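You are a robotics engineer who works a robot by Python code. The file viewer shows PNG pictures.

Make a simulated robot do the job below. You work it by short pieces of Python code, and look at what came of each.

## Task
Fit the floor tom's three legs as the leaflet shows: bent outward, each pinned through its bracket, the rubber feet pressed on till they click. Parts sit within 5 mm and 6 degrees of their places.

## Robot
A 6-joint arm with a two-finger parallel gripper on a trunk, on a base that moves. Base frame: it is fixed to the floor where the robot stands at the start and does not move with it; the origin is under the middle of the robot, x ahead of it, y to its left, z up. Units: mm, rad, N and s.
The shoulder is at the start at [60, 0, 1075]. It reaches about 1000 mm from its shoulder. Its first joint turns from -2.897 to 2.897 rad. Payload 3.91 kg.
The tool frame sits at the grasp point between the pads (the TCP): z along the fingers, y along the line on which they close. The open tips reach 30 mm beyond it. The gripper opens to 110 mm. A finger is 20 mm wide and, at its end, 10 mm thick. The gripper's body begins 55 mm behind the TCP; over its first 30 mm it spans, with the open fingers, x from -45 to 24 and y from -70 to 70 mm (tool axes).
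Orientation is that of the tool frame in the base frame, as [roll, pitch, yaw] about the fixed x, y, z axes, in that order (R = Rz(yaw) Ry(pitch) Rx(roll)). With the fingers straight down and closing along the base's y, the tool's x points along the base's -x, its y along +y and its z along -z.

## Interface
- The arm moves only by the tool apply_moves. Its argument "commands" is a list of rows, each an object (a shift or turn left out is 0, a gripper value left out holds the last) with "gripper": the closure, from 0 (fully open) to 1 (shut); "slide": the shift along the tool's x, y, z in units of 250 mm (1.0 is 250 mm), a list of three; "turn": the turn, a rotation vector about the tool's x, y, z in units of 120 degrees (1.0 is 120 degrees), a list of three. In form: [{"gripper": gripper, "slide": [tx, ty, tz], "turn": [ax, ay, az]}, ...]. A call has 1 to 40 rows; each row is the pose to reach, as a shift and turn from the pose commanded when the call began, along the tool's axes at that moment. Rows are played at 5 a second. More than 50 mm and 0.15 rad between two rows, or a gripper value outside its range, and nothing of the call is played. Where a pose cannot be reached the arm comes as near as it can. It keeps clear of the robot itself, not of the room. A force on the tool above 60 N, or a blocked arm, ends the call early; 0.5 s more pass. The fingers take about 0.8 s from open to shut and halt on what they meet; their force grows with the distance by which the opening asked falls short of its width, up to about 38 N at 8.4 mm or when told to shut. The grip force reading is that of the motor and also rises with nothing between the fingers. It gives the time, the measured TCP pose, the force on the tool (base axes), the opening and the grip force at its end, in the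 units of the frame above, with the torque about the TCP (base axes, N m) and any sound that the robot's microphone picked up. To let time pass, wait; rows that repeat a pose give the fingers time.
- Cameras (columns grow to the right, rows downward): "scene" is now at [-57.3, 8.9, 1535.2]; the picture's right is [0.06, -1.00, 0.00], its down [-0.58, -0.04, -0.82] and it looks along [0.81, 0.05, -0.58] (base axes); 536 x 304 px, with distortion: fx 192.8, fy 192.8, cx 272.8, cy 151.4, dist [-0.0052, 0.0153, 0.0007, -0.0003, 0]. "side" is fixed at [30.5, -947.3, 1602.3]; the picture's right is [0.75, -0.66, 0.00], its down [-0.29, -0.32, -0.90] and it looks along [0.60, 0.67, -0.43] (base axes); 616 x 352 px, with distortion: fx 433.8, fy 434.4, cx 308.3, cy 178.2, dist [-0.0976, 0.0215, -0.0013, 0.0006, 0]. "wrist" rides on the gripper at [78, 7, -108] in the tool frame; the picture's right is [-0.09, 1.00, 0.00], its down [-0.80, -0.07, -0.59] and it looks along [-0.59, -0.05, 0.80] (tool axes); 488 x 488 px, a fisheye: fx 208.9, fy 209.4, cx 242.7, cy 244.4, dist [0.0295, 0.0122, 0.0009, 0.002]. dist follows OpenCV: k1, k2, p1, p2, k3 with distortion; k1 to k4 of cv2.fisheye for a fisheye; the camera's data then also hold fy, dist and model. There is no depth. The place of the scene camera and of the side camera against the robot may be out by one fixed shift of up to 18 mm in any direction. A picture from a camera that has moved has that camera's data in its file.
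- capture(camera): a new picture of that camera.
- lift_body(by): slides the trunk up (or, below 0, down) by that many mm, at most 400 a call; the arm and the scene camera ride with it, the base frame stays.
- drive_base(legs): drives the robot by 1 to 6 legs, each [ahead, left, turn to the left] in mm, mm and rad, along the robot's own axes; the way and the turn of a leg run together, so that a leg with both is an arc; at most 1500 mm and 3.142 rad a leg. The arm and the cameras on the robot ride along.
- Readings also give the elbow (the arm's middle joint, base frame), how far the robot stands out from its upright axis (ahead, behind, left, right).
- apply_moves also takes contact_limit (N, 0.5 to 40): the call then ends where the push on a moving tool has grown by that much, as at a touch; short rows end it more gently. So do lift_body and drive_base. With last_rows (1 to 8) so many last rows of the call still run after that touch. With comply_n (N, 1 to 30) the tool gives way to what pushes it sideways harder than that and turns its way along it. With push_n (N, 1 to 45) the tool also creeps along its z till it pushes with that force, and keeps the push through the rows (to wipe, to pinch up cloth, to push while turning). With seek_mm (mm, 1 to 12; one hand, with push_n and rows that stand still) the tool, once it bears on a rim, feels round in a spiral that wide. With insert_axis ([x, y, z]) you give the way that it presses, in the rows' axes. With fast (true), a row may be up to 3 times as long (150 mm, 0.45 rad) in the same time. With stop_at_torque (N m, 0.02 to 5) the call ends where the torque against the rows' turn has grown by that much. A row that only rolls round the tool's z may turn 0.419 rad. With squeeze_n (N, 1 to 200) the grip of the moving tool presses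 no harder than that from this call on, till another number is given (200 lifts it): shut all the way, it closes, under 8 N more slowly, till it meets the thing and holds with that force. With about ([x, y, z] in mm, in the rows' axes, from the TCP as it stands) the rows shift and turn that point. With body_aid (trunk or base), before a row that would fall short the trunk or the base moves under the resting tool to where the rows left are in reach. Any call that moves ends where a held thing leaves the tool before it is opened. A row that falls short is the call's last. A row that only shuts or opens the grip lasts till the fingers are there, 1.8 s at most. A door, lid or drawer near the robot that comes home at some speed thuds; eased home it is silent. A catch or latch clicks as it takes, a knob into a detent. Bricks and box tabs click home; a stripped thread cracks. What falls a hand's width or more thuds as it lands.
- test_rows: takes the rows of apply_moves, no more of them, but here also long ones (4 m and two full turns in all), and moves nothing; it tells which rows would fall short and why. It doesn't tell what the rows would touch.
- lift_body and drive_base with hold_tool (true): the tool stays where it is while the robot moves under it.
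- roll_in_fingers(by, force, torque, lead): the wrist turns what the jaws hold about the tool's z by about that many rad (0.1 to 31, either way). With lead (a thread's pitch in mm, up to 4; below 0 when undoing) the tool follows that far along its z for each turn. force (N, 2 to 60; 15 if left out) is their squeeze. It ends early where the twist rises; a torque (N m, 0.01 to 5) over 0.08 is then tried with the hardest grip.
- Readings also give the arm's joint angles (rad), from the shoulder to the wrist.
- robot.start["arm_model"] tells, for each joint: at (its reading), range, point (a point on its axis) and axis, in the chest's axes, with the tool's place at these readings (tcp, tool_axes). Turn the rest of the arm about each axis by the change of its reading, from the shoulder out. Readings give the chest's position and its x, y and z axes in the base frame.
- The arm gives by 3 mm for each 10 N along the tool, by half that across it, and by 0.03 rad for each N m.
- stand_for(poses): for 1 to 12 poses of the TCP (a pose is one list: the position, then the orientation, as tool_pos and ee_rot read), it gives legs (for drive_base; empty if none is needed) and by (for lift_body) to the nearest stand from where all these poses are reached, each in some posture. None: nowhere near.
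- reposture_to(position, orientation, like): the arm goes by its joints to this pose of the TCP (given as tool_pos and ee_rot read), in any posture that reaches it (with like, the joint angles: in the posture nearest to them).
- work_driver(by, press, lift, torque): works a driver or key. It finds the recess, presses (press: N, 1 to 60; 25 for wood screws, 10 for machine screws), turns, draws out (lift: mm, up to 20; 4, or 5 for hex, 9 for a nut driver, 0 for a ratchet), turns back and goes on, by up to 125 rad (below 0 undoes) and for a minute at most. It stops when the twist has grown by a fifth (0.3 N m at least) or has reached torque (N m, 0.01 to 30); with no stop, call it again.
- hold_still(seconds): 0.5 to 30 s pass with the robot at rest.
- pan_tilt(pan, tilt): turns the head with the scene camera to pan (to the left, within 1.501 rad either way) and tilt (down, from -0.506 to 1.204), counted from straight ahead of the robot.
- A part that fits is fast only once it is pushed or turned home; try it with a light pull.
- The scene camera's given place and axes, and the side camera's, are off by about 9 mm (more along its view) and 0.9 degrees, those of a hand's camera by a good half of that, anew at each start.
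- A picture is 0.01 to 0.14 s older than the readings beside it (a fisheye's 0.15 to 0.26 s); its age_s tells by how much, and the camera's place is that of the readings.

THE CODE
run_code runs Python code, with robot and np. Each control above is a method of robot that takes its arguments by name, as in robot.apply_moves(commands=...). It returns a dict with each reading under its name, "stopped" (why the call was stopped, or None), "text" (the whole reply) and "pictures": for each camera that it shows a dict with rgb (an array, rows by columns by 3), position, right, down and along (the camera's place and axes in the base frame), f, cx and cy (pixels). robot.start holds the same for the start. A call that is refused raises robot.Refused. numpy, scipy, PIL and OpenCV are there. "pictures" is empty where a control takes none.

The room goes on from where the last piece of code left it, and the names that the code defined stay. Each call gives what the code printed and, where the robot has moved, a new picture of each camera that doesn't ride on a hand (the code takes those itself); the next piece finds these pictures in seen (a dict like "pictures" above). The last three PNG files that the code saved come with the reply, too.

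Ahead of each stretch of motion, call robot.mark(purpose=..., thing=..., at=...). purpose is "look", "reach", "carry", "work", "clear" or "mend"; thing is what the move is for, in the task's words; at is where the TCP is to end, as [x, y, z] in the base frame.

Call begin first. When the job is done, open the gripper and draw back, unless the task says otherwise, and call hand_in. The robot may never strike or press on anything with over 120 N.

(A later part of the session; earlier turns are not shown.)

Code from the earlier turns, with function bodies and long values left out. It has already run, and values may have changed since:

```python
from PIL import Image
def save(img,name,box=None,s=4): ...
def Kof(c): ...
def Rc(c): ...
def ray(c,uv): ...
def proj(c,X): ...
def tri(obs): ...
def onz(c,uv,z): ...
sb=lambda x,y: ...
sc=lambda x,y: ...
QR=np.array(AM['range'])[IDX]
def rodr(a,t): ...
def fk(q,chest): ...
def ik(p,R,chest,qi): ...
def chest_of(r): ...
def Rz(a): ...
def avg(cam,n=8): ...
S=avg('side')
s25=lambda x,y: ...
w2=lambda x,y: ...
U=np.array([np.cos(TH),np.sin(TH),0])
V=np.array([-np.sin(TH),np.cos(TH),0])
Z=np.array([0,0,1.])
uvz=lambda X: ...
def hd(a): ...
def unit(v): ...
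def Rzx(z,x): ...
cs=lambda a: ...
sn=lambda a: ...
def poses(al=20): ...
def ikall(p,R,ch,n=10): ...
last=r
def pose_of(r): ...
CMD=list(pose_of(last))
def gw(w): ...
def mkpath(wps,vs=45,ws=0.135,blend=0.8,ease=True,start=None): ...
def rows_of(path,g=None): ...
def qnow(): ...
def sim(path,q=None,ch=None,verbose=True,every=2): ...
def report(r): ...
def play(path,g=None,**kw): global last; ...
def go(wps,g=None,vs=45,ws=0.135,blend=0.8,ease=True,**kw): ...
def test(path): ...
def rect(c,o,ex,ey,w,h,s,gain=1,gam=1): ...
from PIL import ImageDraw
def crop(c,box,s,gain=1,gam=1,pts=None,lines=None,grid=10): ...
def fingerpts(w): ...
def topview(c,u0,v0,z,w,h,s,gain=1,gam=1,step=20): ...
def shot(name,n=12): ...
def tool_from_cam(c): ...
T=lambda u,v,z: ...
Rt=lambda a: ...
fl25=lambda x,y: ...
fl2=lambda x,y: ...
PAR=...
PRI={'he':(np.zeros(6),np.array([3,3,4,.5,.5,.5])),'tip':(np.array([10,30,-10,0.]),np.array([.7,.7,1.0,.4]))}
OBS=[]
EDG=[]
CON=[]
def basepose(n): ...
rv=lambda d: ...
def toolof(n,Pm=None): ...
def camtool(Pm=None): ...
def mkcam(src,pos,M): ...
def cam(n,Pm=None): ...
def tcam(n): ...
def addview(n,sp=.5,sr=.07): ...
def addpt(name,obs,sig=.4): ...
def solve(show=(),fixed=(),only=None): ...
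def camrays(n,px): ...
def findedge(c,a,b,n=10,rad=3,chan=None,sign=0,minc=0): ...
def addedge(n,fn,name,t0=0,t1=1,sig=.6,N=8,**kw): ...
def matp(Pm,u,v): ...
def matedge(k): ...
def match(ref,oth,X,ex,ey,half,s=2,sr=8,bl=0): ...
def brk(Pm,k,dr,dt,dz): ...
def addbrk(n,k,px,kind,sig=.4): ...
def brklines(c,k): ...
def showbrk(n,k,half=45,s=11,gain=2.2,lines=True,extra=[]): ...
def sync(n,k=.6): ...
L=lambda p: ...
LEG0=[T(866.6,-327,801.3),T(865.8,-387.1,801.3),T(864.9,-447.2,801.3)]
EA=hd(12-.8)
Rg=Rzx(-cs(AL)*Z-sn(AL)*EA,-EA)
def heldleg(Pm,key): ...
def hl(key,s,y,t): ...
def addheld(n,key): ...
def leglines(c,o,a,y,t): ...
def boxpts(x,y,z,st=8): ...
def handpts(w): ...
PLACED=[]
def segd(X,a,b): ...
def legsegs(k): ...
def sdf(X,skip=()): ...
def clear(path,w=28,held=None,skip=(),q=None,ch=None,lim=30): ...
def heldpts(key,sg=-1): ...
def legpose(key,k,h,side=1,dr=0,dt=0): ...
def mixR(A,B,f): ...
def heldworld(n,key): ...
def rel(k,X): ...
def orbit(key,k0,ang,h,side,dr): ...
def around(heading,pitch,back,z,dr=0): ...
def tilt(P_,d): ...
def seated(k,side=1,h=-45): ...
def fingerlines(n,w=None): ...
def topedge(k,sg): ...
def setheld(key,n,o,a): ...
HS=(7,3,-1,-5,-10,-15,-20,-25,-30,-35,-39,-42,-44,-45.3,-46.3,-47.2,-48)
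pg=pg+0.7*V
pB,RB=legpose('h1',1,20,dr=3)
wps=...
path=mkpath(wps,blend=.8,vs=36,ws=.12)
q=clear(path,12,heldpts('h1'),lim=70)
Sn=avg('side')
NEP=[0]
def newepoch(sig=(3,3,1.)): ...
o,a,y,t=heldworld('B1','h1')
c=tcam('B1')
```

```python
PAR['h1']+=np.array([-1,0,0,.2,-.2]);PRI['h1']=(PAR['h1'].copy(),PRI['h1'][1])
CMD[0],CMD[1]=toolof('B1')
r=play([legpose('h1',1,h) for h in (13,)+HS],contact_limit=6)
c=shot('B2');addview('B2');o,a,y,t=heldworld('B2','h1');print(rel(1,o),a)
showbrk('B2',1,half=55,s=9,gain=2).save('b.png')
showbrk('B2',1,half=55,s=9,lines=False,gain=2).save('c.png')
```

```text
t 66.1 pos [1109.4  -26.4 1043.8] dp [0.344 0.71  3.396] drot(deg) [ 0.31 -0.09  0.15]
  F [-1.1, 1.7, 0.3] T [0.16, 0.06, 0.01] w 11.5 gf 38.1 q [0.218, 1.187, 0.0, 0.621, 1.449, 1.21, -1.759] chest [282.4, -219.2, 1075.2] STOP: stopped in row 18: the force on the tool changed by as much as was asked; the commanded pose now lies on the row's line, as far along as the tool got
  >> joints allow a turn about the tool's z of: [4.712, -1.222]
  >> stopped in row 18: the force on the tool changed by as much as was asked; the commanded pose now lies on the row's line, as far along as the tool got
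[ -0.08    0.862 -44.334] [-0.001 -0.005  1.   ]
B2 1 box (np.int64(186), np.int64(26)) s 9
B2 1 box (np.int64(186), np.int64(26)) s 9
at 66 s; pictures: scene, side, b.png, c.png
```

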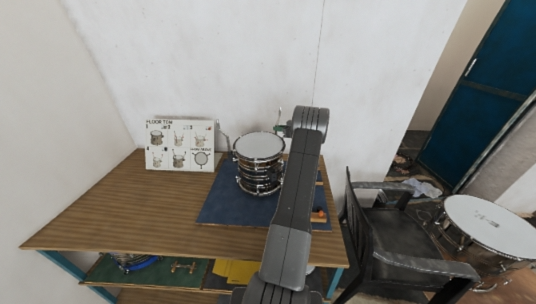

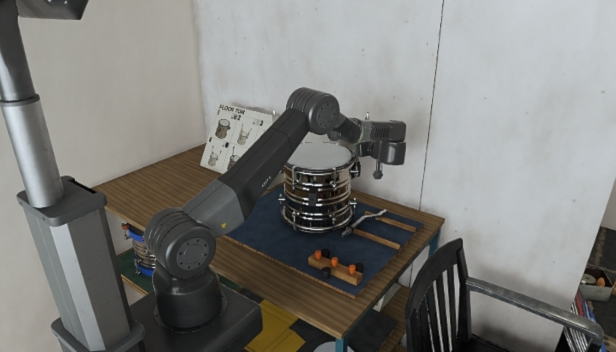

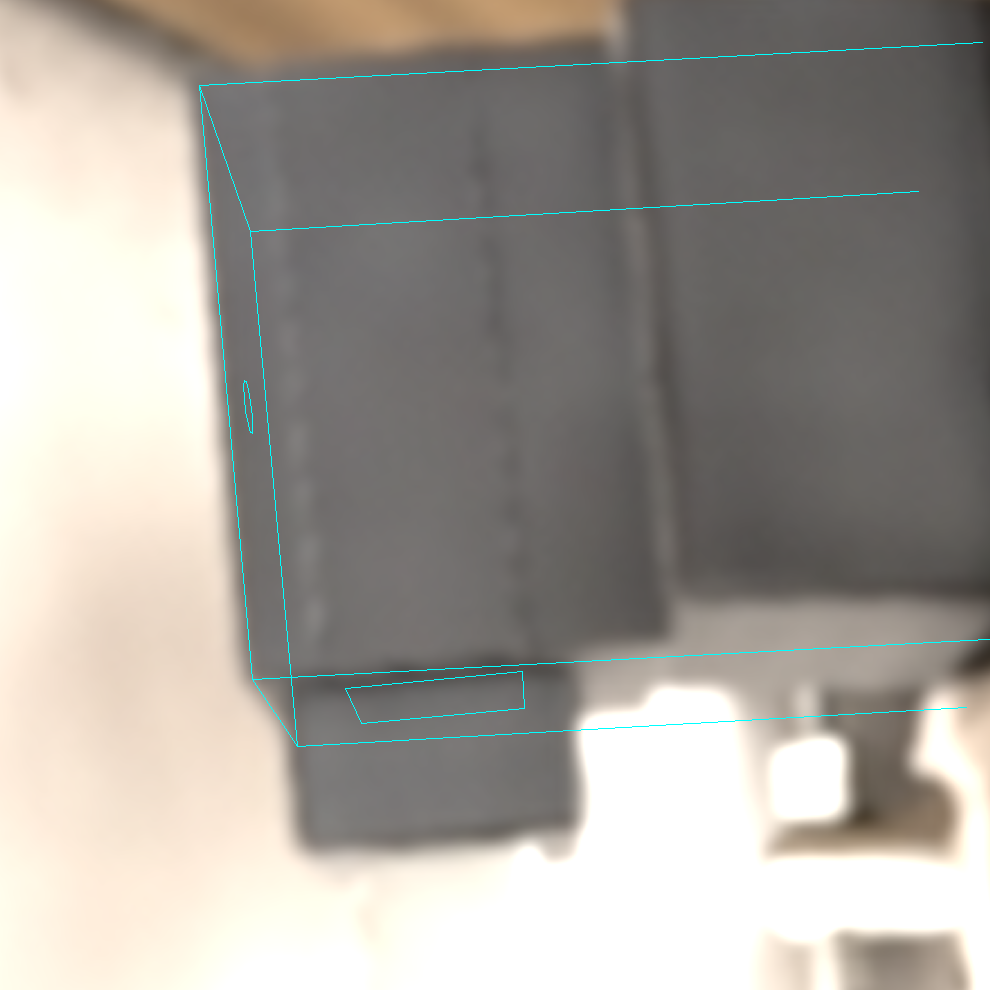

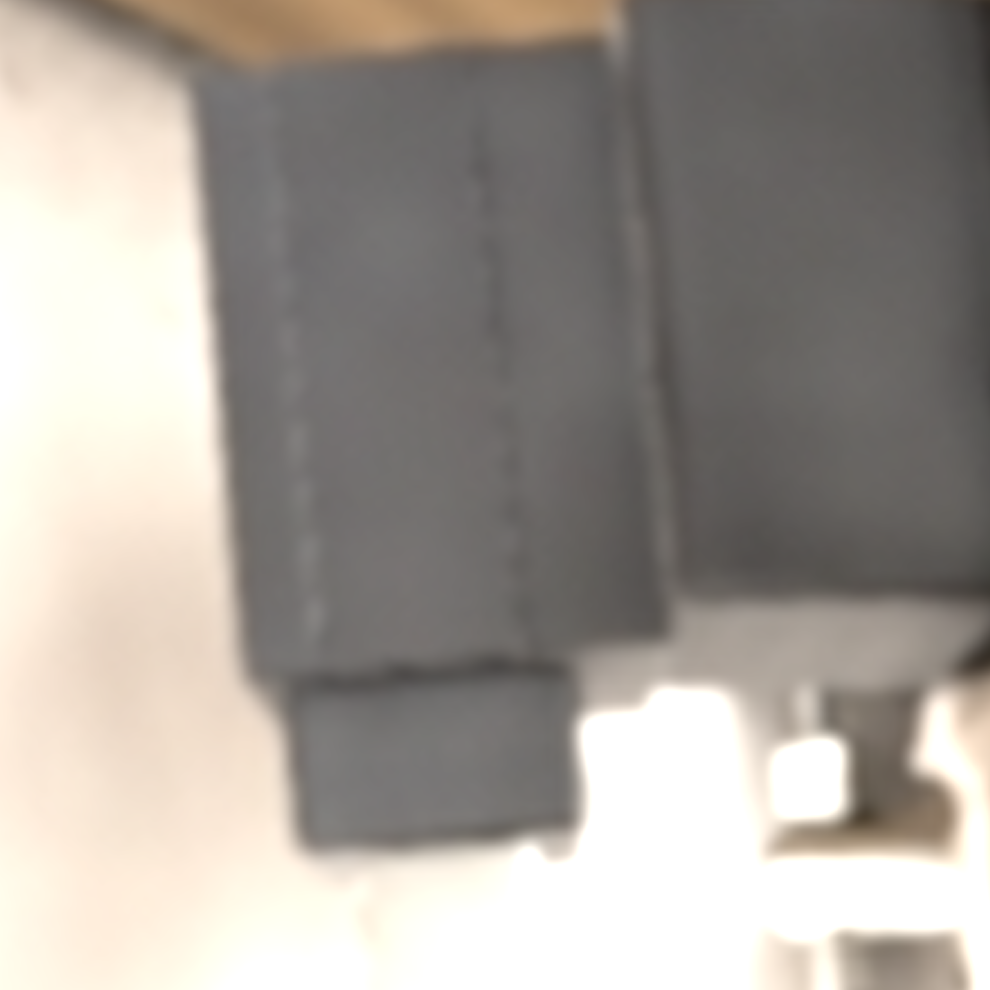

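```python
addbrk('B2',1,np.array([(187,72),(243,680)])/9+[186,26],'corner',.6)
EDG.append(('B2',topedge(1,-1),camrays('B2',np.array([(590,648),(660,640)])/9+[186,26]),.5,'B2top'))
solve(show=['he','drum','brk','v_B2'],fixed=['legz'])
def clear(path,w=28,held=None,skip=(),q=None,ch=None,lim=30):
    q=qnow() if q is None else q;ch=ch or chest_of(last);H=handpts(w);best={};worst=0;mj=0;Q=[]
    if held is not None:H['held']=held
    for i,(p,R) in enumerate(path):
        q2,e=ik(p,R,ch,q);mj=max(mj,np.abs(q2-q).max());q=q2;worst=max(worst,e);pts=fk(q,ch)[2];Q.append(q)
        parts={k:(v@R.T+p,0) for k,v in H.items()}
        parts['upper']=(np.linspace(pts[1],pts[2],20),75);parts['fore']=(np.r_[np.linspace(pts[2],pts[3],6),np.linspace(pts[3],pts[4],14)],72);parts['wrist']=(np.linspace(pts[4],pts[5],5),55)
        for k,(X,r_) in parts.items():
            for o,dd in sdf(X,skip).items():
                m=dd.min()-r_
                if m<best.get((k,o),(lim,0))[0]:best[(k,o)]=(round(float(m),1),i)
    Q=np.array(Q);print('rows',len(path),'ikerr',round(worst,1),'maxstep',round(mj,2),'qend',q.round(2),'min|q5|',np.abs(Q[:,4]).min().round(2),'margin',np.minimum(Q-QR[:,0],QR[:,1]-Q).min(0).round(2));print('  ',best);return q
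PLACED[:]=[1,2]
EV=np.cross(Z,EA);WS=25
def leanpose(beta,alpha,s,off,ztip,gap):
    R=rodr(EA,np.radians(beta))@Rzx(-cs(alpha)*Z-sn(alpha)*EA,-EA)
    e=LEG0[0]+s*EA+EV*(6-off+gap+(807.3-ztip)*np.tan(np.radians(beta)));e[2]=ztip
    return e-R@np.array([0,WS/2,30]),R
P1=leanpose(27,3,114,0,801,2);print(P1[1][:,2]@EV)
CMD[0],CMD[1]=legpose('h1',1,-44.5);p0,R0_=CMD
pre=(P1[0]+22*Z,P1[1])
wps=[(p0-50*R0_[:,2],R0_),(T(1040,-360,1020),mixR(R0_,P1[1],.35)),(T(995,-368,915),mixR(R0_,P1[1],.8)),pre]
path=[(p0,R0_)]+mkpath(wps,blend=.7,vs=32,ws=.13);q=clear(path,WS);test(path)
slide=[leanpose(27*(1-f),3+9*f,114,108*f,801-14*f,0) for f in np.linspace(0,1,9)]
clear([P1]+slide,WS,q=q)
```

```text
rms 0.5574006753535016 455 outliers [('C1', 'mat5', np.float64(-0.05), np.float64(1.29)), ('C1', 'mat3', np.float64(0.51), np.float64(1.49))]
he [-1.66  0.81 -1.1   0.05  0.   -0.02] +- [0.27 0.62 0.46 0.14 0.09 0.07]
drum [ 970.83   39.07 -139.29  152.33  956.47] +- [0.85 1.74 0.6  0.32 0.6 ]
brk [11.96 11.45 11.77 44.19 23.9 ] +- [0.14 0.17 0.23 0.37 0.98]
v_B2 [-0.17  0.23 -0.09  0.01  0.    0.  ] +- [0.43 0.5  0.36 0.07 0.07 0.07]
0.4533683215379
rows 16 ikerr 0.0 maxstep 0.14 qend [ 0.15  1.33  0.59  0.47  1.37 -0.27] min|q5| 1.2 margin [2.57 0.73 0.56 1.42 0.64 1.23]
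   {('body', 'drum'): (4.6, 0), ('body', 'lug'): (18.3, 14), ('fing', 'drum'): (6.2, 0), ('fing', 'leg1'): (4.2, 1), ('fing', 'lug'): (22.7, 5), ('fing', 'table'): (25.6, 15)}
every row is in reach
rows 10 ikerr 0.0 maxstep 0.06 qend [ 0.14  1.47  0.39 -0.03  1.48 -0.12] min|q5| 1.34 margin [2.71 0.59 0.36 2.39 0.52 2.71]
   {('body', 'drum'): (7.4, 0), ('body', 'lug'): (29.0, 0), ('fing', 'drum'): (11.5, 0), ('fing', 'table'): (3.5, 3)}
at 66 s; pictures: scene, side
```

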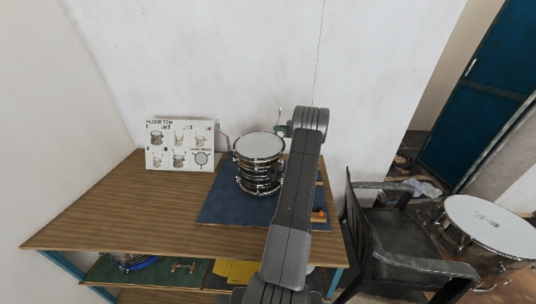

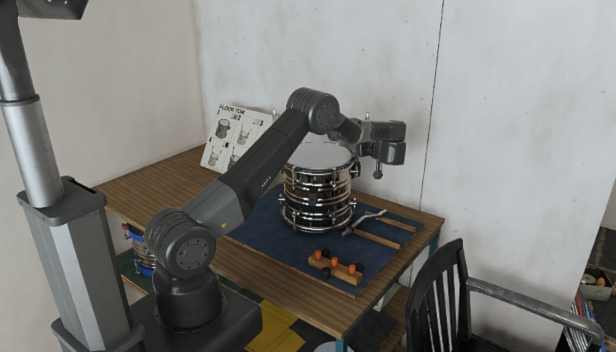

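```python
robot.mark(purpose='reach',thing='third leg',at=L(P1[0]))
r=play(path,g=gw(WS))
c=shot('L4');addview('L4');sync('L4',.8)
save(c['rgb'][::-1,::-1],'a.png',None,2)
topview(cam('L4'),980,-365,807.3,200,260,4,step=10).save('b.png')
```

```text
t 70.0 pos [1032.4 -128.9  844.1] dp [0.753 1.601 0.081] drot(deg) [-0.21  0.09  0.2 ]
  F [-1.0, -0.6, 0.8] T [0.01, -0.01, -0.01] w 25.4 gf 0.1 q [0.148, 1.332, 0.0, 0.586, 0.466, 1.37, -0.274] chest [282.6, -219.3, 1075.3] STOP: None
  >> joints allow a turn about the tool's z of: [3.142, -2.618]
sync [ 0.4  1.5 -0.4] [-0.16  0.15  0.19]
at 70 s; pictures: scene, side, a.png, b.png
```

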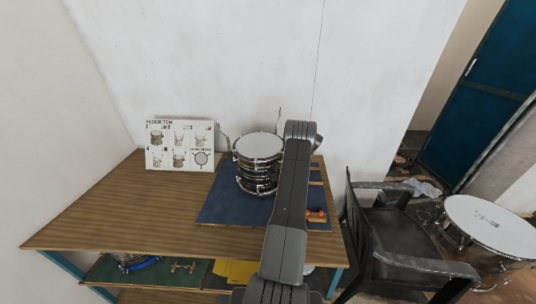

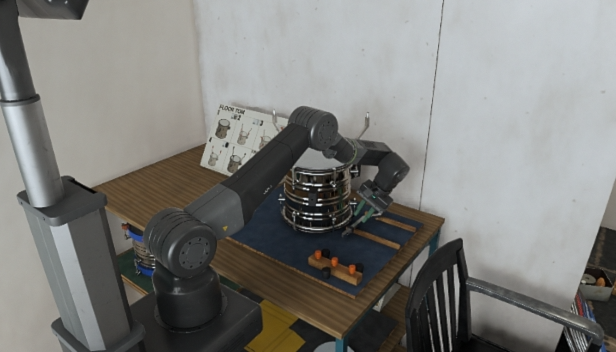

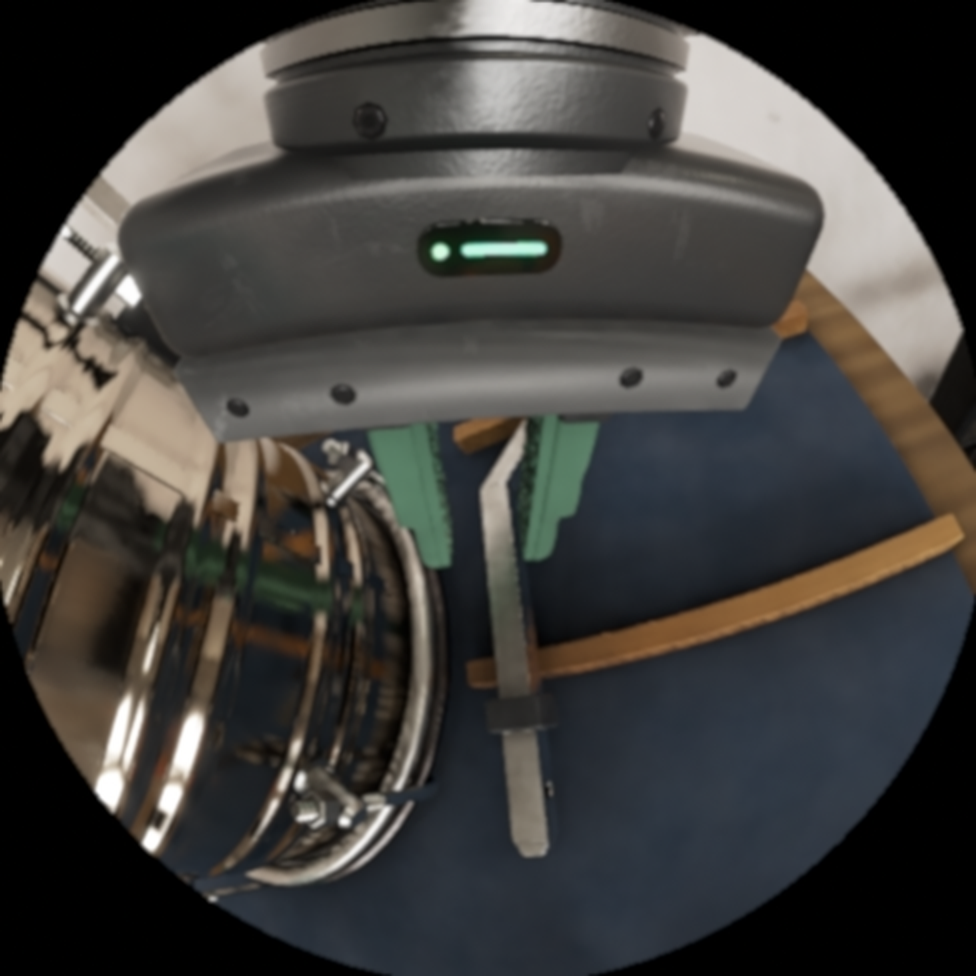

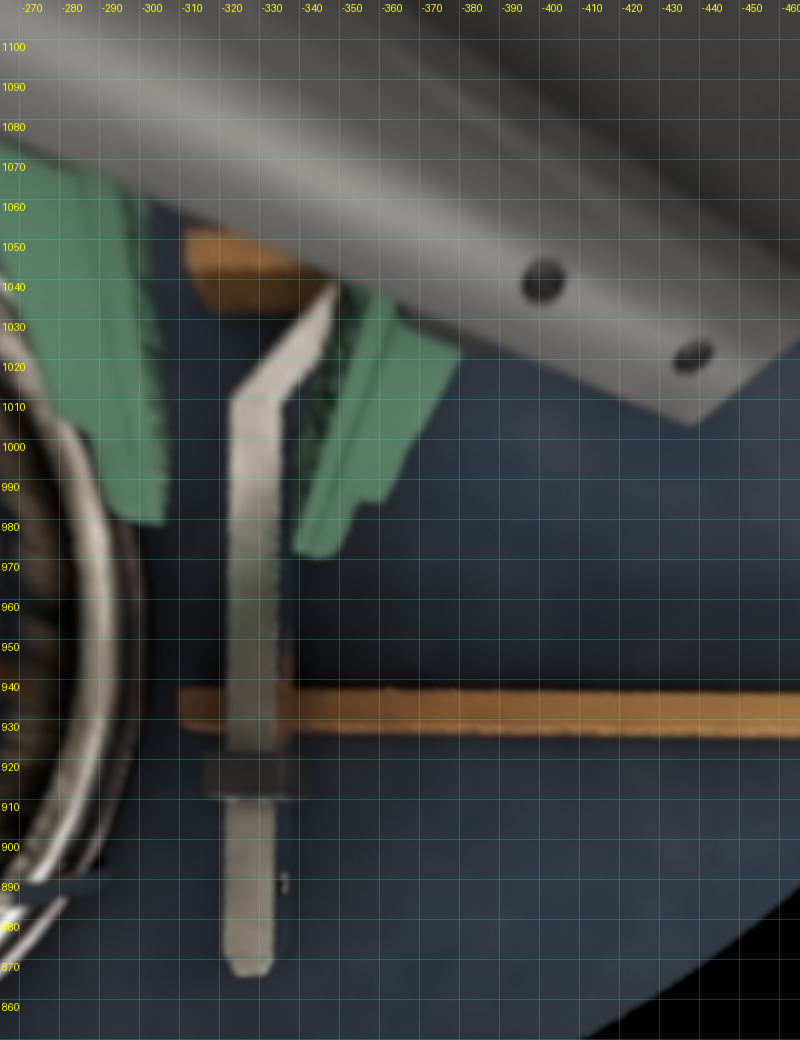

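```python
P1=leanpose(27,3,114,0,801,1.5)
slide=[leanpose(27*(1-f),3+9*f,114,108*f,801-2*f,0) for f in np.linspace(0,1,9)]
path=mkpath([P1],vs=12)+mkpath(slide[1:],vs=10,start=P1,blend=0)
clear(path,WS)
robot.mark(purpose='work',thing='third leg, slid clear of the drum',at=L(slide[-1][0]))
r=play(path)
c=shot('L5');addview('L5');sync('L5',.5)
topview(cam('L5'),980,-435,807.3,200,260,4,step=10).save('b.png')
```

```text
rows 16 ikerr 0.0 maxstep 0.05 qend [ 0.14  1.45  0.4  -0.03  1.5  -0.12] min|q5| 1.34 margin [2.71 0.61 0.37 2.39 0.51 2.72]
   {('body', 'drum'): (6.5, 0), ('body', 'lug'): (21.7, 0), ('fing', 'drum'): (10.8, 0), ('fing', 'table'): (3.6, 3)}
t 73.7 pos [1056.8 -230.   828.4] dp [ 0.963 -1.357  0.056] drot(deg) [-0.14 -0.34 -0.18]
  F [-0.7, 0.2, -0.5] T [-0.01, -0.01, 0.02] w 25.4 gf 0.3 q [0.147, 1.449, 0.0, 0.401, -0.028, 1.491, -0.12] chest [282.6, -219.2, 1075.3] STOP: None
  >> joints allow a turn about the tool's z of: [3.142, -2.793]
sync [ 0.6 -0.7  1.3] [-0.13 -0.33 -0.18]
at 74 s; pictures: scene, side, b.png
```

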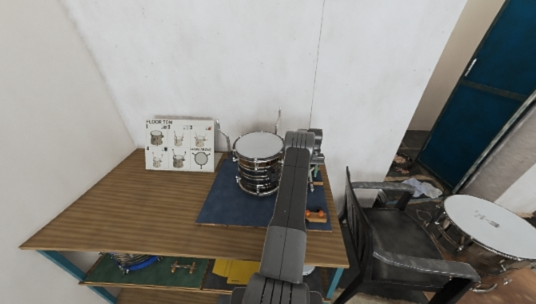

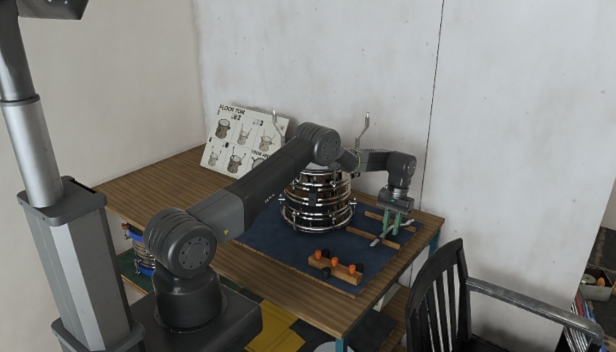

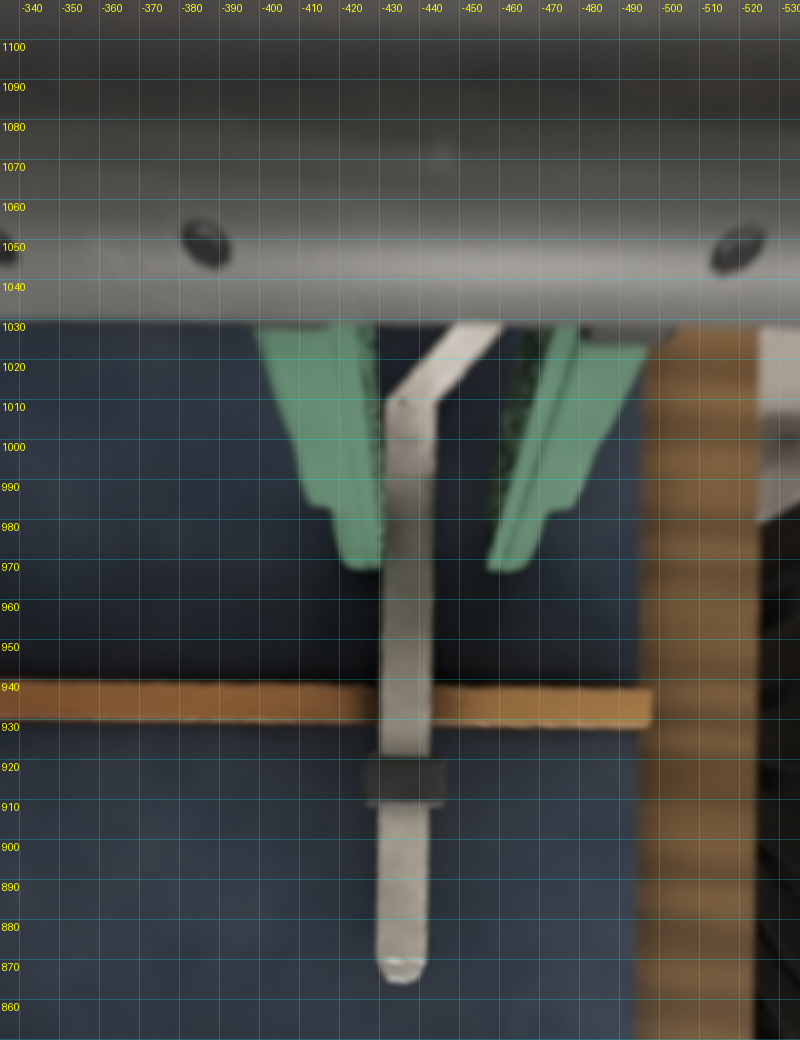

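```python
L0=T(864.5,-435.6,801.3);pg=L0+129.5*EA-14.5*Rg[:,2]
path=mkpath([(CMD[0]+4*V+2*U-1*Z,Rg),(pg,Rg)],vs=14,blend=.2);clear(path,WS,lim=40)
robot.mark(purpose='reach',thing='third leg',at=L(pg))
r=play(path);assert 'leant' not in r['text'] and not r['stopped']
r=play([(pg,Rg)],g=1.0)
c=shot('G0');addview('G0');setheld('h0','G0',L0-.5*EA,EA)
pA,RA=legpose('h0',0,12)
path=mkpath([(pg+Z*55-U*8-V*4,Rg),([1000,-235,1020],mixR(Rg,RA,.25)),([880,-140,1125],mixR(Rg,RA,.7)),(legpose('h0',0,32,dr=6,dt=6)[0],mixR(Rg,RA,.97)),(pA,RA)],blend=.9,vs=36,ws=.12)
q=clear(path,12,heldpts('h0'));clear([legpose('h0',0,-45)],26,q=q)
robot.mark(purpose='carry',thing='third leg into the near bracket',at=L(legpose('h0',0,-45)[0]))
r=play(path)
c=shot('A7');addview('A7')
c=tcam('A7');crop(c,(180,20,300,270),4,lines=leglines(c,*heldleg(PAR,'h0'))).save('a.png')
showbrk('A7',0,extra=leglines(cam('A7'),*heldworld('A7','h0')),gain=1.6).save('b.png')
```

```text
rows 3 ikerr 0.0 maxstep 0.05 qend [ 0.13  1.51  0.31 -0.03  1.53 -0.11] min|q5| 1.5 margin [2.72 0.55 0.27 2.84 0.47 2.89]
   {('fing', 'table'): (3.1, 2), ('fore', 'drum'): (22.1, 2), ('fore', 'lug'): (27.1, 2)}
t 74.7 pos [1066.2 -221.4  815.2] dp [ 0.034 -0.797 -0.283] drot(deg) [-0.25 -0.37 -0.04]
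  F [0.4, -0.1, -0.9] T [0.02, 0.0, -0.02] w 25.4 gf 0.1 q [0.138, 1.506, 0.0, 0.309, -0.026, 1.525, -0.113] chest [282.6, -219.3, 1075.2] STOP: None
  >> joints allow a turn about the tool's z of: [2.967, -2.793]
t 75.2 pos [1066.5 -220.6  816.7] dp [0.334 0.003 1.217] drot(deg) [-0.14 -0.34 -0.07]
  F [-0.5, -0.3, 0.1] T [0.01, -0.07, 0.01] w 11.5 gf 38.7 q [0.136, 1.506, 0.0, 0.307, -0.026, 1.529, -0.113] chest [282.7, -219.3, 1075.2] STOP: None
  >> mean force: [-0.29, 0.16, 0.1]
  >> joints allow a turn about the tool's z of: [2.967, -2.793]
[ 0.371 15.935 11.721  0.     0.   ] 0.16027346438391352
rows 20 ikerr 0.0 maxstep 0.25 qend [-0.5   0.75  1.74 -1.45  1.41  2.49] min|q5| 0.74 margin [2.36 0.59 0.31 1.42 0.48 0.51]
   {('fing', 'table'): (18.1, 0), ('held', 'table'): (27.9, 0), ('fore', 'drum'): (29.2, 0), ('held', 'drum'): (12.4, 19), ('held', 'brk0'): (8.5, 19)}
rows 1 ikerr 0.0 maxstep 0.13 qend [-0.5   0.86  1.76 -1.47  1.4   2.62] min|q5| 1.4 margin [2.37 1.2  0.89 1.39 0.61 0.39]
   {('body', 'drum'): (6.1, 0), ('body', 'lug'): (29.3, 0), ('fing', 'drum'): (7.2, 0)}
t 80.3 pos [ 843.8  -48.5 1102. ] dp [-1.426  0.006 -0.068] drot(deg) [-0.01 -0.06  0.24]
  F [-0.1, 0.2, -1.9] T [0.02, 0.0, -0.01] w 11.5 gf 37.7 q [-0.492, 0.749, 0.0, 1.751, -1.456, 1.405, 2.492] chest [280.9, -216.8, 1075.8] STOP: None
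  >> joints allow a turn about the tool's z of: [0.524, -5.411]
A7 0 box (np.int64(190), np.int64(-40)) s 11
at 80 s; pictures: scene, side, a.png, b.png
```

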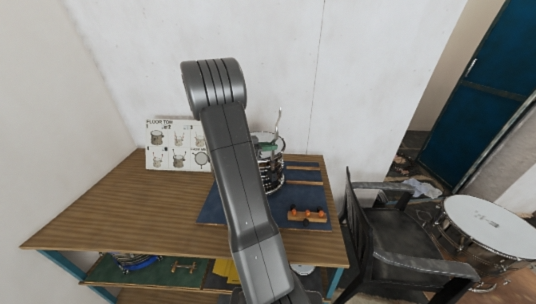

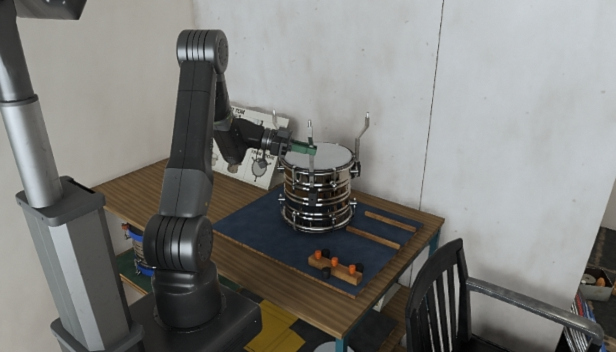

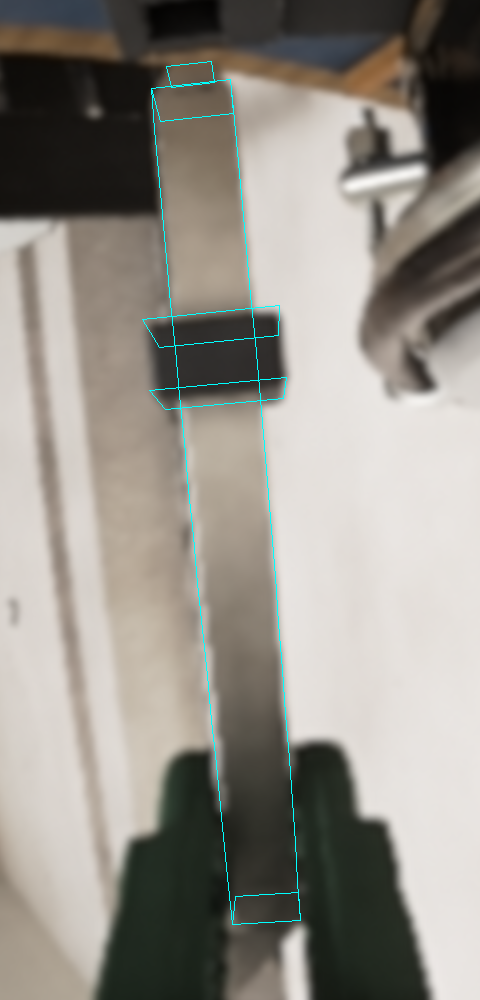

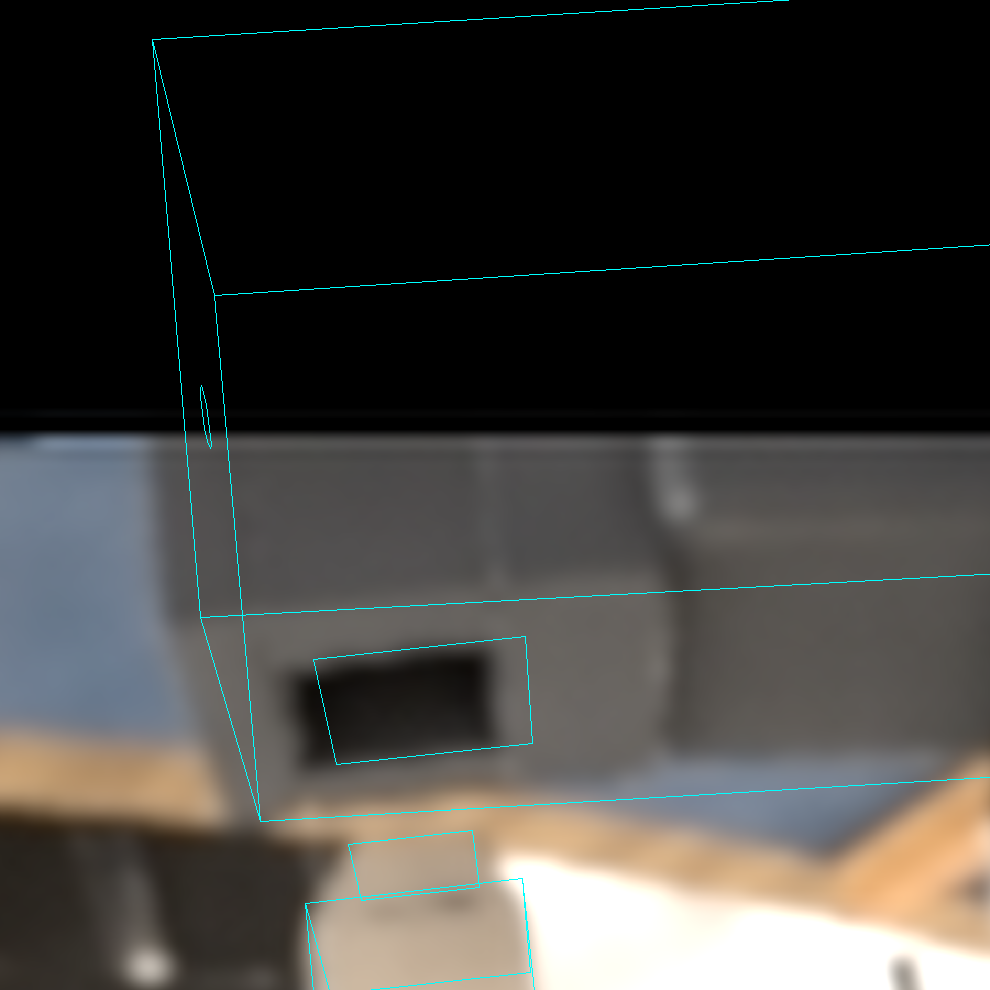

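```python
addbrk('A7',0,np.array([(283,668),(495,645),(502,750),(303,774)])/11+[190,-40],'hole');addbrk('A7',0,np.array([(163,622),(225,822)])/11+[190,-40],'corner',.6)
PAR['h0']+=np.array([-1,0,0,.1,-.1]);PRI['h0']=(PAR['h0'].copy(),PRI['h0'][1])
solve(show=['he','drum','brk','v_A7'],fixed=['legz'])
o,a,y,t=heldworld('A7','h0');print(rel(0,o),a)
CMD[0],CMD[1]=toolof('A7')
r=play([legpose('h0',0,h) for h in HS],contact_limit=6)
c=shot('A8');addview('A8');o,a,y,t=heldworld('A8','h0');print(rel(0,o),a)
showbrk('A8',0,half=55,s=9,gain=2).save('b.png')
showbrk('A8',0,half=55,s=9,lines=False,gain=2).save('c.png')
```

```text
rms 0.5550291845603265 496 outliers [('C1', 'mat5', np.float64(-0.07), np.float64(1.29)), ('C1', 'mat3', np.float64(0.48), np.float64(1.49))]
he [-1.72  0.8  -1.08  0.02  0.03  0.  ] +- [0.27 0.61 0.45 0.14 0.09 0.06]
drum [ 969.98   38.04 -139.24  152.51  956.65] +- [0.39 0.64 0.29 0.29 0.59]
brk [11.95 11.49 11.77 44.05 23.75] +- [0.12 0.15 0.21 0.35 0.98]
v_A7 [ 0.28  0.14 -0.03  0.   -0.01  0.01] +- [0.49 0.5  0.45 0.07 0.07 0.07]
[-0.601 -0.973 12.874] [-0.003 -0.001  1.   ]
t 84.2 pos [ 844.2  -49.5 1043.5] dp [0.087 0.181 2.232] drot(deg) [-0.3  -0.25 -0.38]
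  F [0.2, -2.0, -1.9] T [-0.15, -0.06, 0.01] w 11.5 gf 38.3 q [-0.487, 0.866, 0.0, 1.761, -1.477, 1.396, 2.616] chest [280.9, -217.0, 1075.8] STOP: stopped in row 17: the force on the tool changed by as much as was asked; the commanded pose now lies on the row's line, as far along as the tool got
  >> joints allow a turn about the tool's z of: [0.349, -5.585]
  >> stopped in row 17: the force on the tool changed by as much as was asked; the commanded pose now lies on the row's line, as far along as the tool got
[ -0.883   0.966 -44.925] [-0.005  0.004  1.   ]
A8 0 box (np.int64(184), np.int64(25)) s 9
A8 0 box (np.int64(184), np.int64(25)) s 9
at 84 s; pictures: scene, side, b.png, c.png
```

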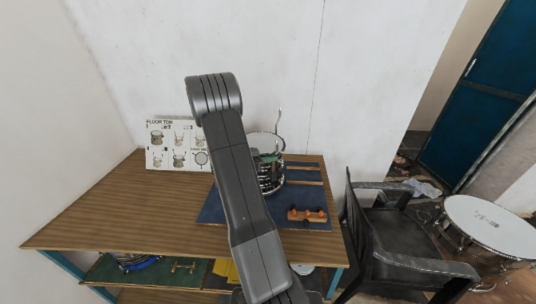

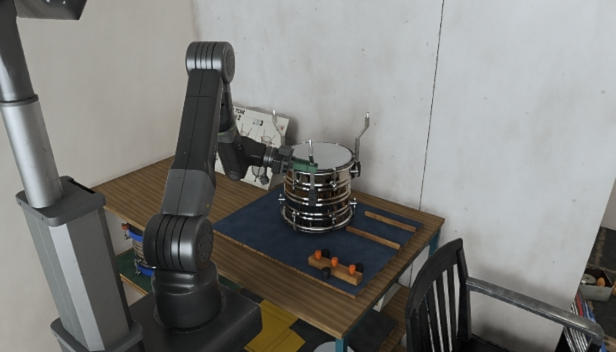

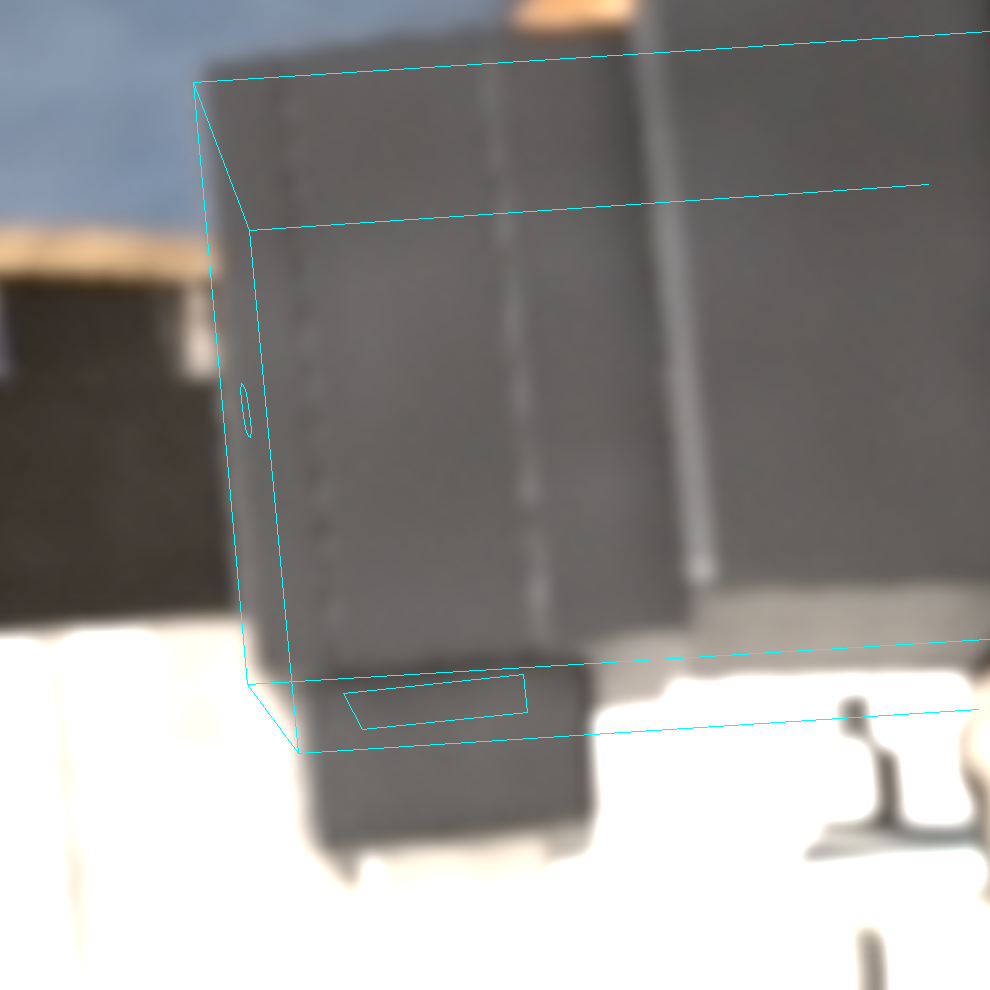

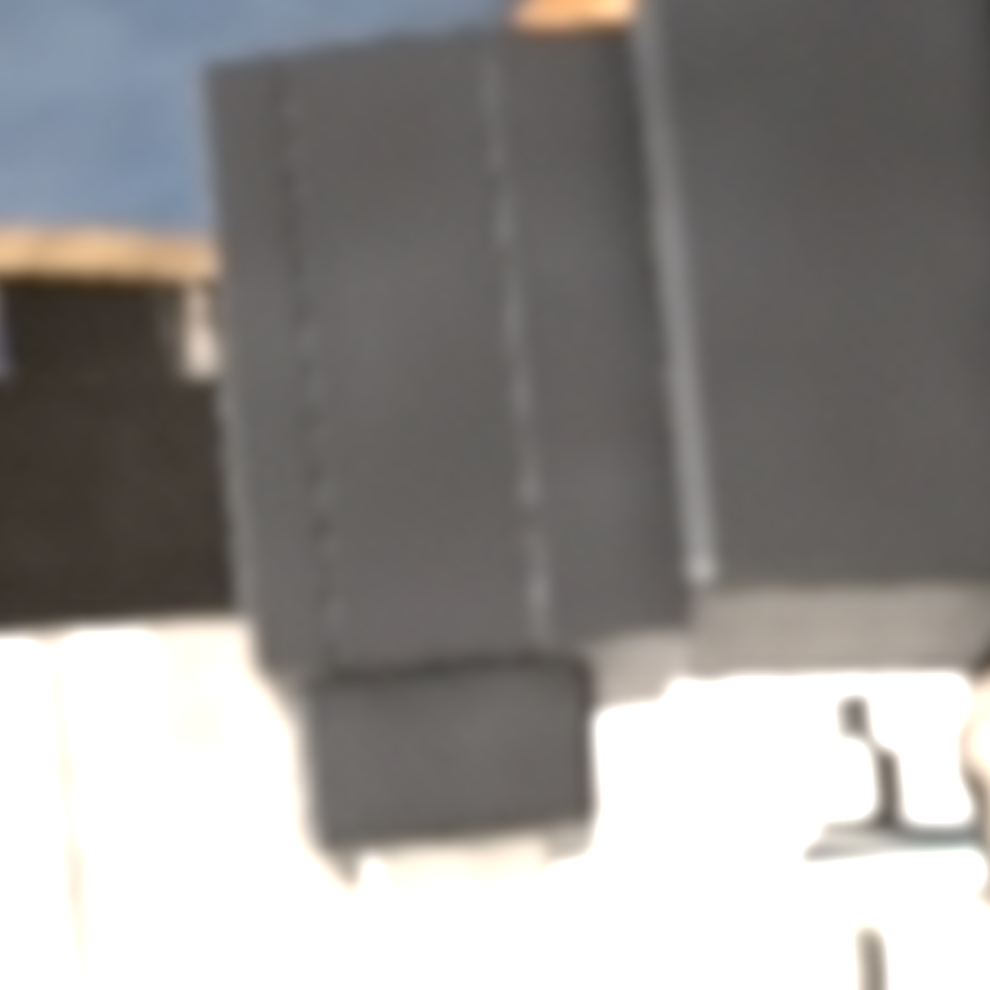

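```python
addbrk('A8',0,np.array([(202,66)])/9+[184,25],'corner',.6)
EDG.append(('A8',topedge(0,-1),camrays('A8',np.array([(605,638),(680,628)])/9+[184,25]),.5,'A8top'))
PLACED[:]=[0,1,2]
topview(cam('A1'),735,-390,834,200,120,5,step=10,gain=1.6).save('a.png')
def sideview(c,o,ex,w,h,s,gain=1,step=10):
    im=Image.fromarray(rect(c,o,ex,-Z,w,h,s,gain));d=ImageDraw.Draw(im,'RGBA')
    for a in np.arange(-(w//2//step)*step,w/2,step):
        x=(a+w/2)*s-.5;d.line([(x,0),(x,h*s)],fill=(0,255,255,60));d.text((x+2,2),'%d'%a,fill=(255,255,0,255))
    for z in np.arange(np.ceil((o[2]-h/2)/step)*step,o[2]+h/2,step):
        y=(o[2]-z+h/2)*s-.5;d.line([(0,y),(w*s,y)],fill=(0,255,255,60));d.text((2,y+2),'%d'%z,fill=(255,255,0,255))
    return im
def facing(c,o): return unit(np.cross(o-c['position'],Z))
o=T(716,-331,815)
Image.fromarray(np.vstack([np.array(sideview(cam(n),o,facing(cam(n),o),140,90,6,1.5)) for n in('A3','A8')])).save('b.png')
```

```text
at 84 s; pictures: a.png, b.png
```

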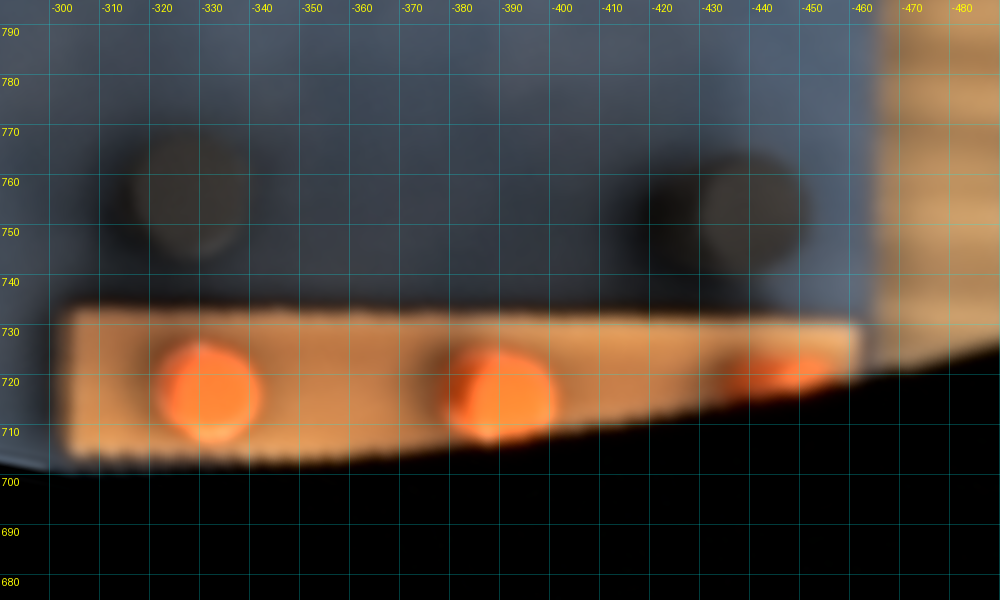

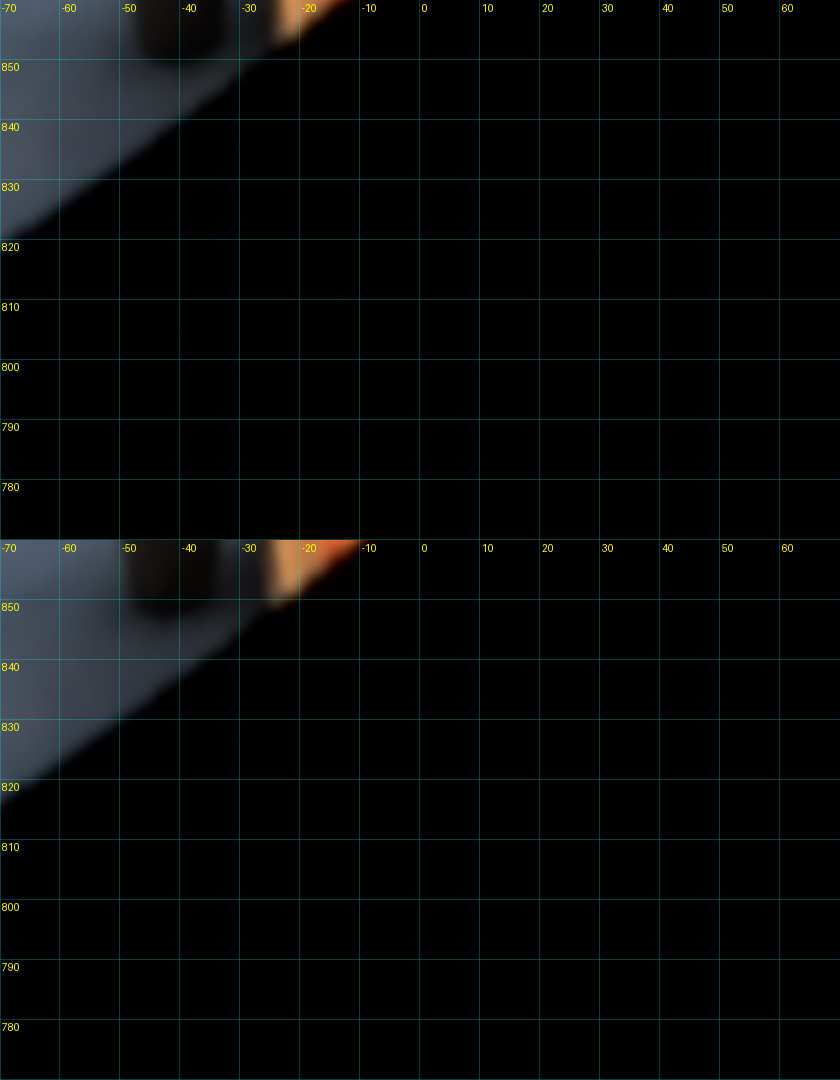

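```python
o=T(714,-453,815)
Image.fromarray(np.vstack([np.array(sideview(cam(n),o,facing(cam(n),o),140,90,6,1.5)) for n in('A3','A8')])).save('b.png')
PINS=[T(716,-333,831),T(715,-393,831),T(714,-453,831)]
def dt_(g): return np.array([sn(g),0,cs(g)])
def Rpin(g,d,n):
    # d: pin direction; n: world direction of the camera side, across the pin
    A=np.c_[dt_(g),[cs(g),0,-sn(g)],[0,1,0]];n=unit(n-d*(n@d));return np.c_[d,n,np.cross(d,n)]@A.T
def pickpose(i,g,psi,zt=20,dep=9):
    R=Rpin(g,-Z,hd(psi));return PINS[i]-dep*Z-zt*R[:,2],R
def inspose(k,g,phi,out,zt=20):
    a=PAR['drum'][2]+120*k;R=Rpin(g,-hd(a),cs(phi)*Z+sn(phi)*hd(a+90));return brk(PAR,k,11.5+out,0,-22)-zt*R[:,2],R
ch=chest_of(last)
f=lambda P_:[np.round(q,2).tolist() for q in ikall(*P_,ch,8) if q[4]>0]
for k in(0,2):
  for g in(25,):
    for phi in range(-135,181,45): print(k,g,phi,f(inspose(k,g,phi,50)),f(inspose(k,g,phi,14)))
for psi in range(0,360,45): print('pick25',psi,f(pickpose(0,25,psi)))
for g in(-72,-78,-84):
    for phi in(-90,-75,-60): print('B',g,phi,f(inspose(1,g,phi,52)),f(inspose(1,g,phi,14)))
for psi in range(90,300,30): print('pick-78',psi,f(pickpose(0,-78,psi)),f(pickpose(2,-78,psi)))
```

```text
0 25 -135 [] [[0.26, 1.35, 1.89, 2.69, 1.97, -2.35]]
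0 25 -90 [[0.29, 1.21, 2.12, 2.79, 1.74, -1.63]] []
0 25 -45 [[0.34, 0.95, 2.12, 2.61, 1.2, -0.79]] [[0.26, 0.94, 2.05, 2.68, 1.13, -0.76]]
0 25 0 [[0.4, 0.82, 1.94, 2.05, 0.93, 0.37]] [[0.33, 0.83, 1.87, 2.09, 0.87, 0.41]]
0 25 45 [[0.46, 0.92, 1.77, 1.7, 1.17, 1.31]] [[0.39, 0.93, 1.71, 1.74, 1.13, 1.35]]
0 25 90 [[0.5, 1.11, 1.65, 1.7, 1.52, 1.94]] [[0.43, 1.12, 1.6, 1.76, 1.49, 1.99]]
0 25 135 [] []
0 25 180 [] []
2 25 -135 [] []
2 25 -90 [] []
2 25 -45 [] []
2 25 0 [] []
2 25 45 [] [[-0.71, 1.64, 0.21, -1.15, 1.86, -0.32]]
2 25 90 [] [[-0.71, 1.66, 0.38, -1.43, 1.84, 0.49]]
2 25 135 [] []
2 25 180 [] []
pick25 0 []
pick25 45 [[-0.1, 1.01, 1.56, -0.23, 0.98, 2.84]]
pick25 90 [[-0.18, 0.95, 1.82, -0.68, 0.67, 2.57]]
pick25 135 [[-0.0, 0.91, 2.08, -1.82, 0.38, 2.79]]
pick25 180 []
pick25 225 [[0.24, 0.86, 1.8, 1.09, 0.35, -1.82]]
pick25 270 [[0.25, 0.92, 1.64, 0.69, 0.72, -2.17]]
pick25 315 [[0.17, 0.98, 1.49, 0.38, 1.0, -2.57]]
B -72 -90 [] []
B -72 -75 [] []
B -72 -60 [] []
B -78 -90 [] []
B -78 -75 [] []
B -78 -60 [] []
B -84 -90 [] []
B -84 -75 [] []
B -84 -60 [] []
pick-78 90 [[0.58, 1.3, 1.36, 1.16, 1.55, 0.45]] [[0.75, 1.35, 1.13, 1.02, 1.71, 0.56]]
pick-78 120 [[0.43, 1.37, 1.09, 0.85, 1.83, 0.5]] []
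pick-78 150 [] []
pick-78 180 [] []
pick-78 210 [] [[0.09, 1.49, 0.94, -0.43, 2.01, -0.28]]
pick-78 240 [[-0.27, 1.42, 1.21, -0.57, 1.79, -0.27]] [[-0.05, 1.41, 1.28, -0.77, 1.69, -0.32]]
pick-78 270 [[-0.39, 1.35, 1.56, -0.94, 1.5, -0.19]] [[-0.12, 1.34, 1.66, -1.22, 1.41, -0.14]]
at 84 s; pictures: b.png
```

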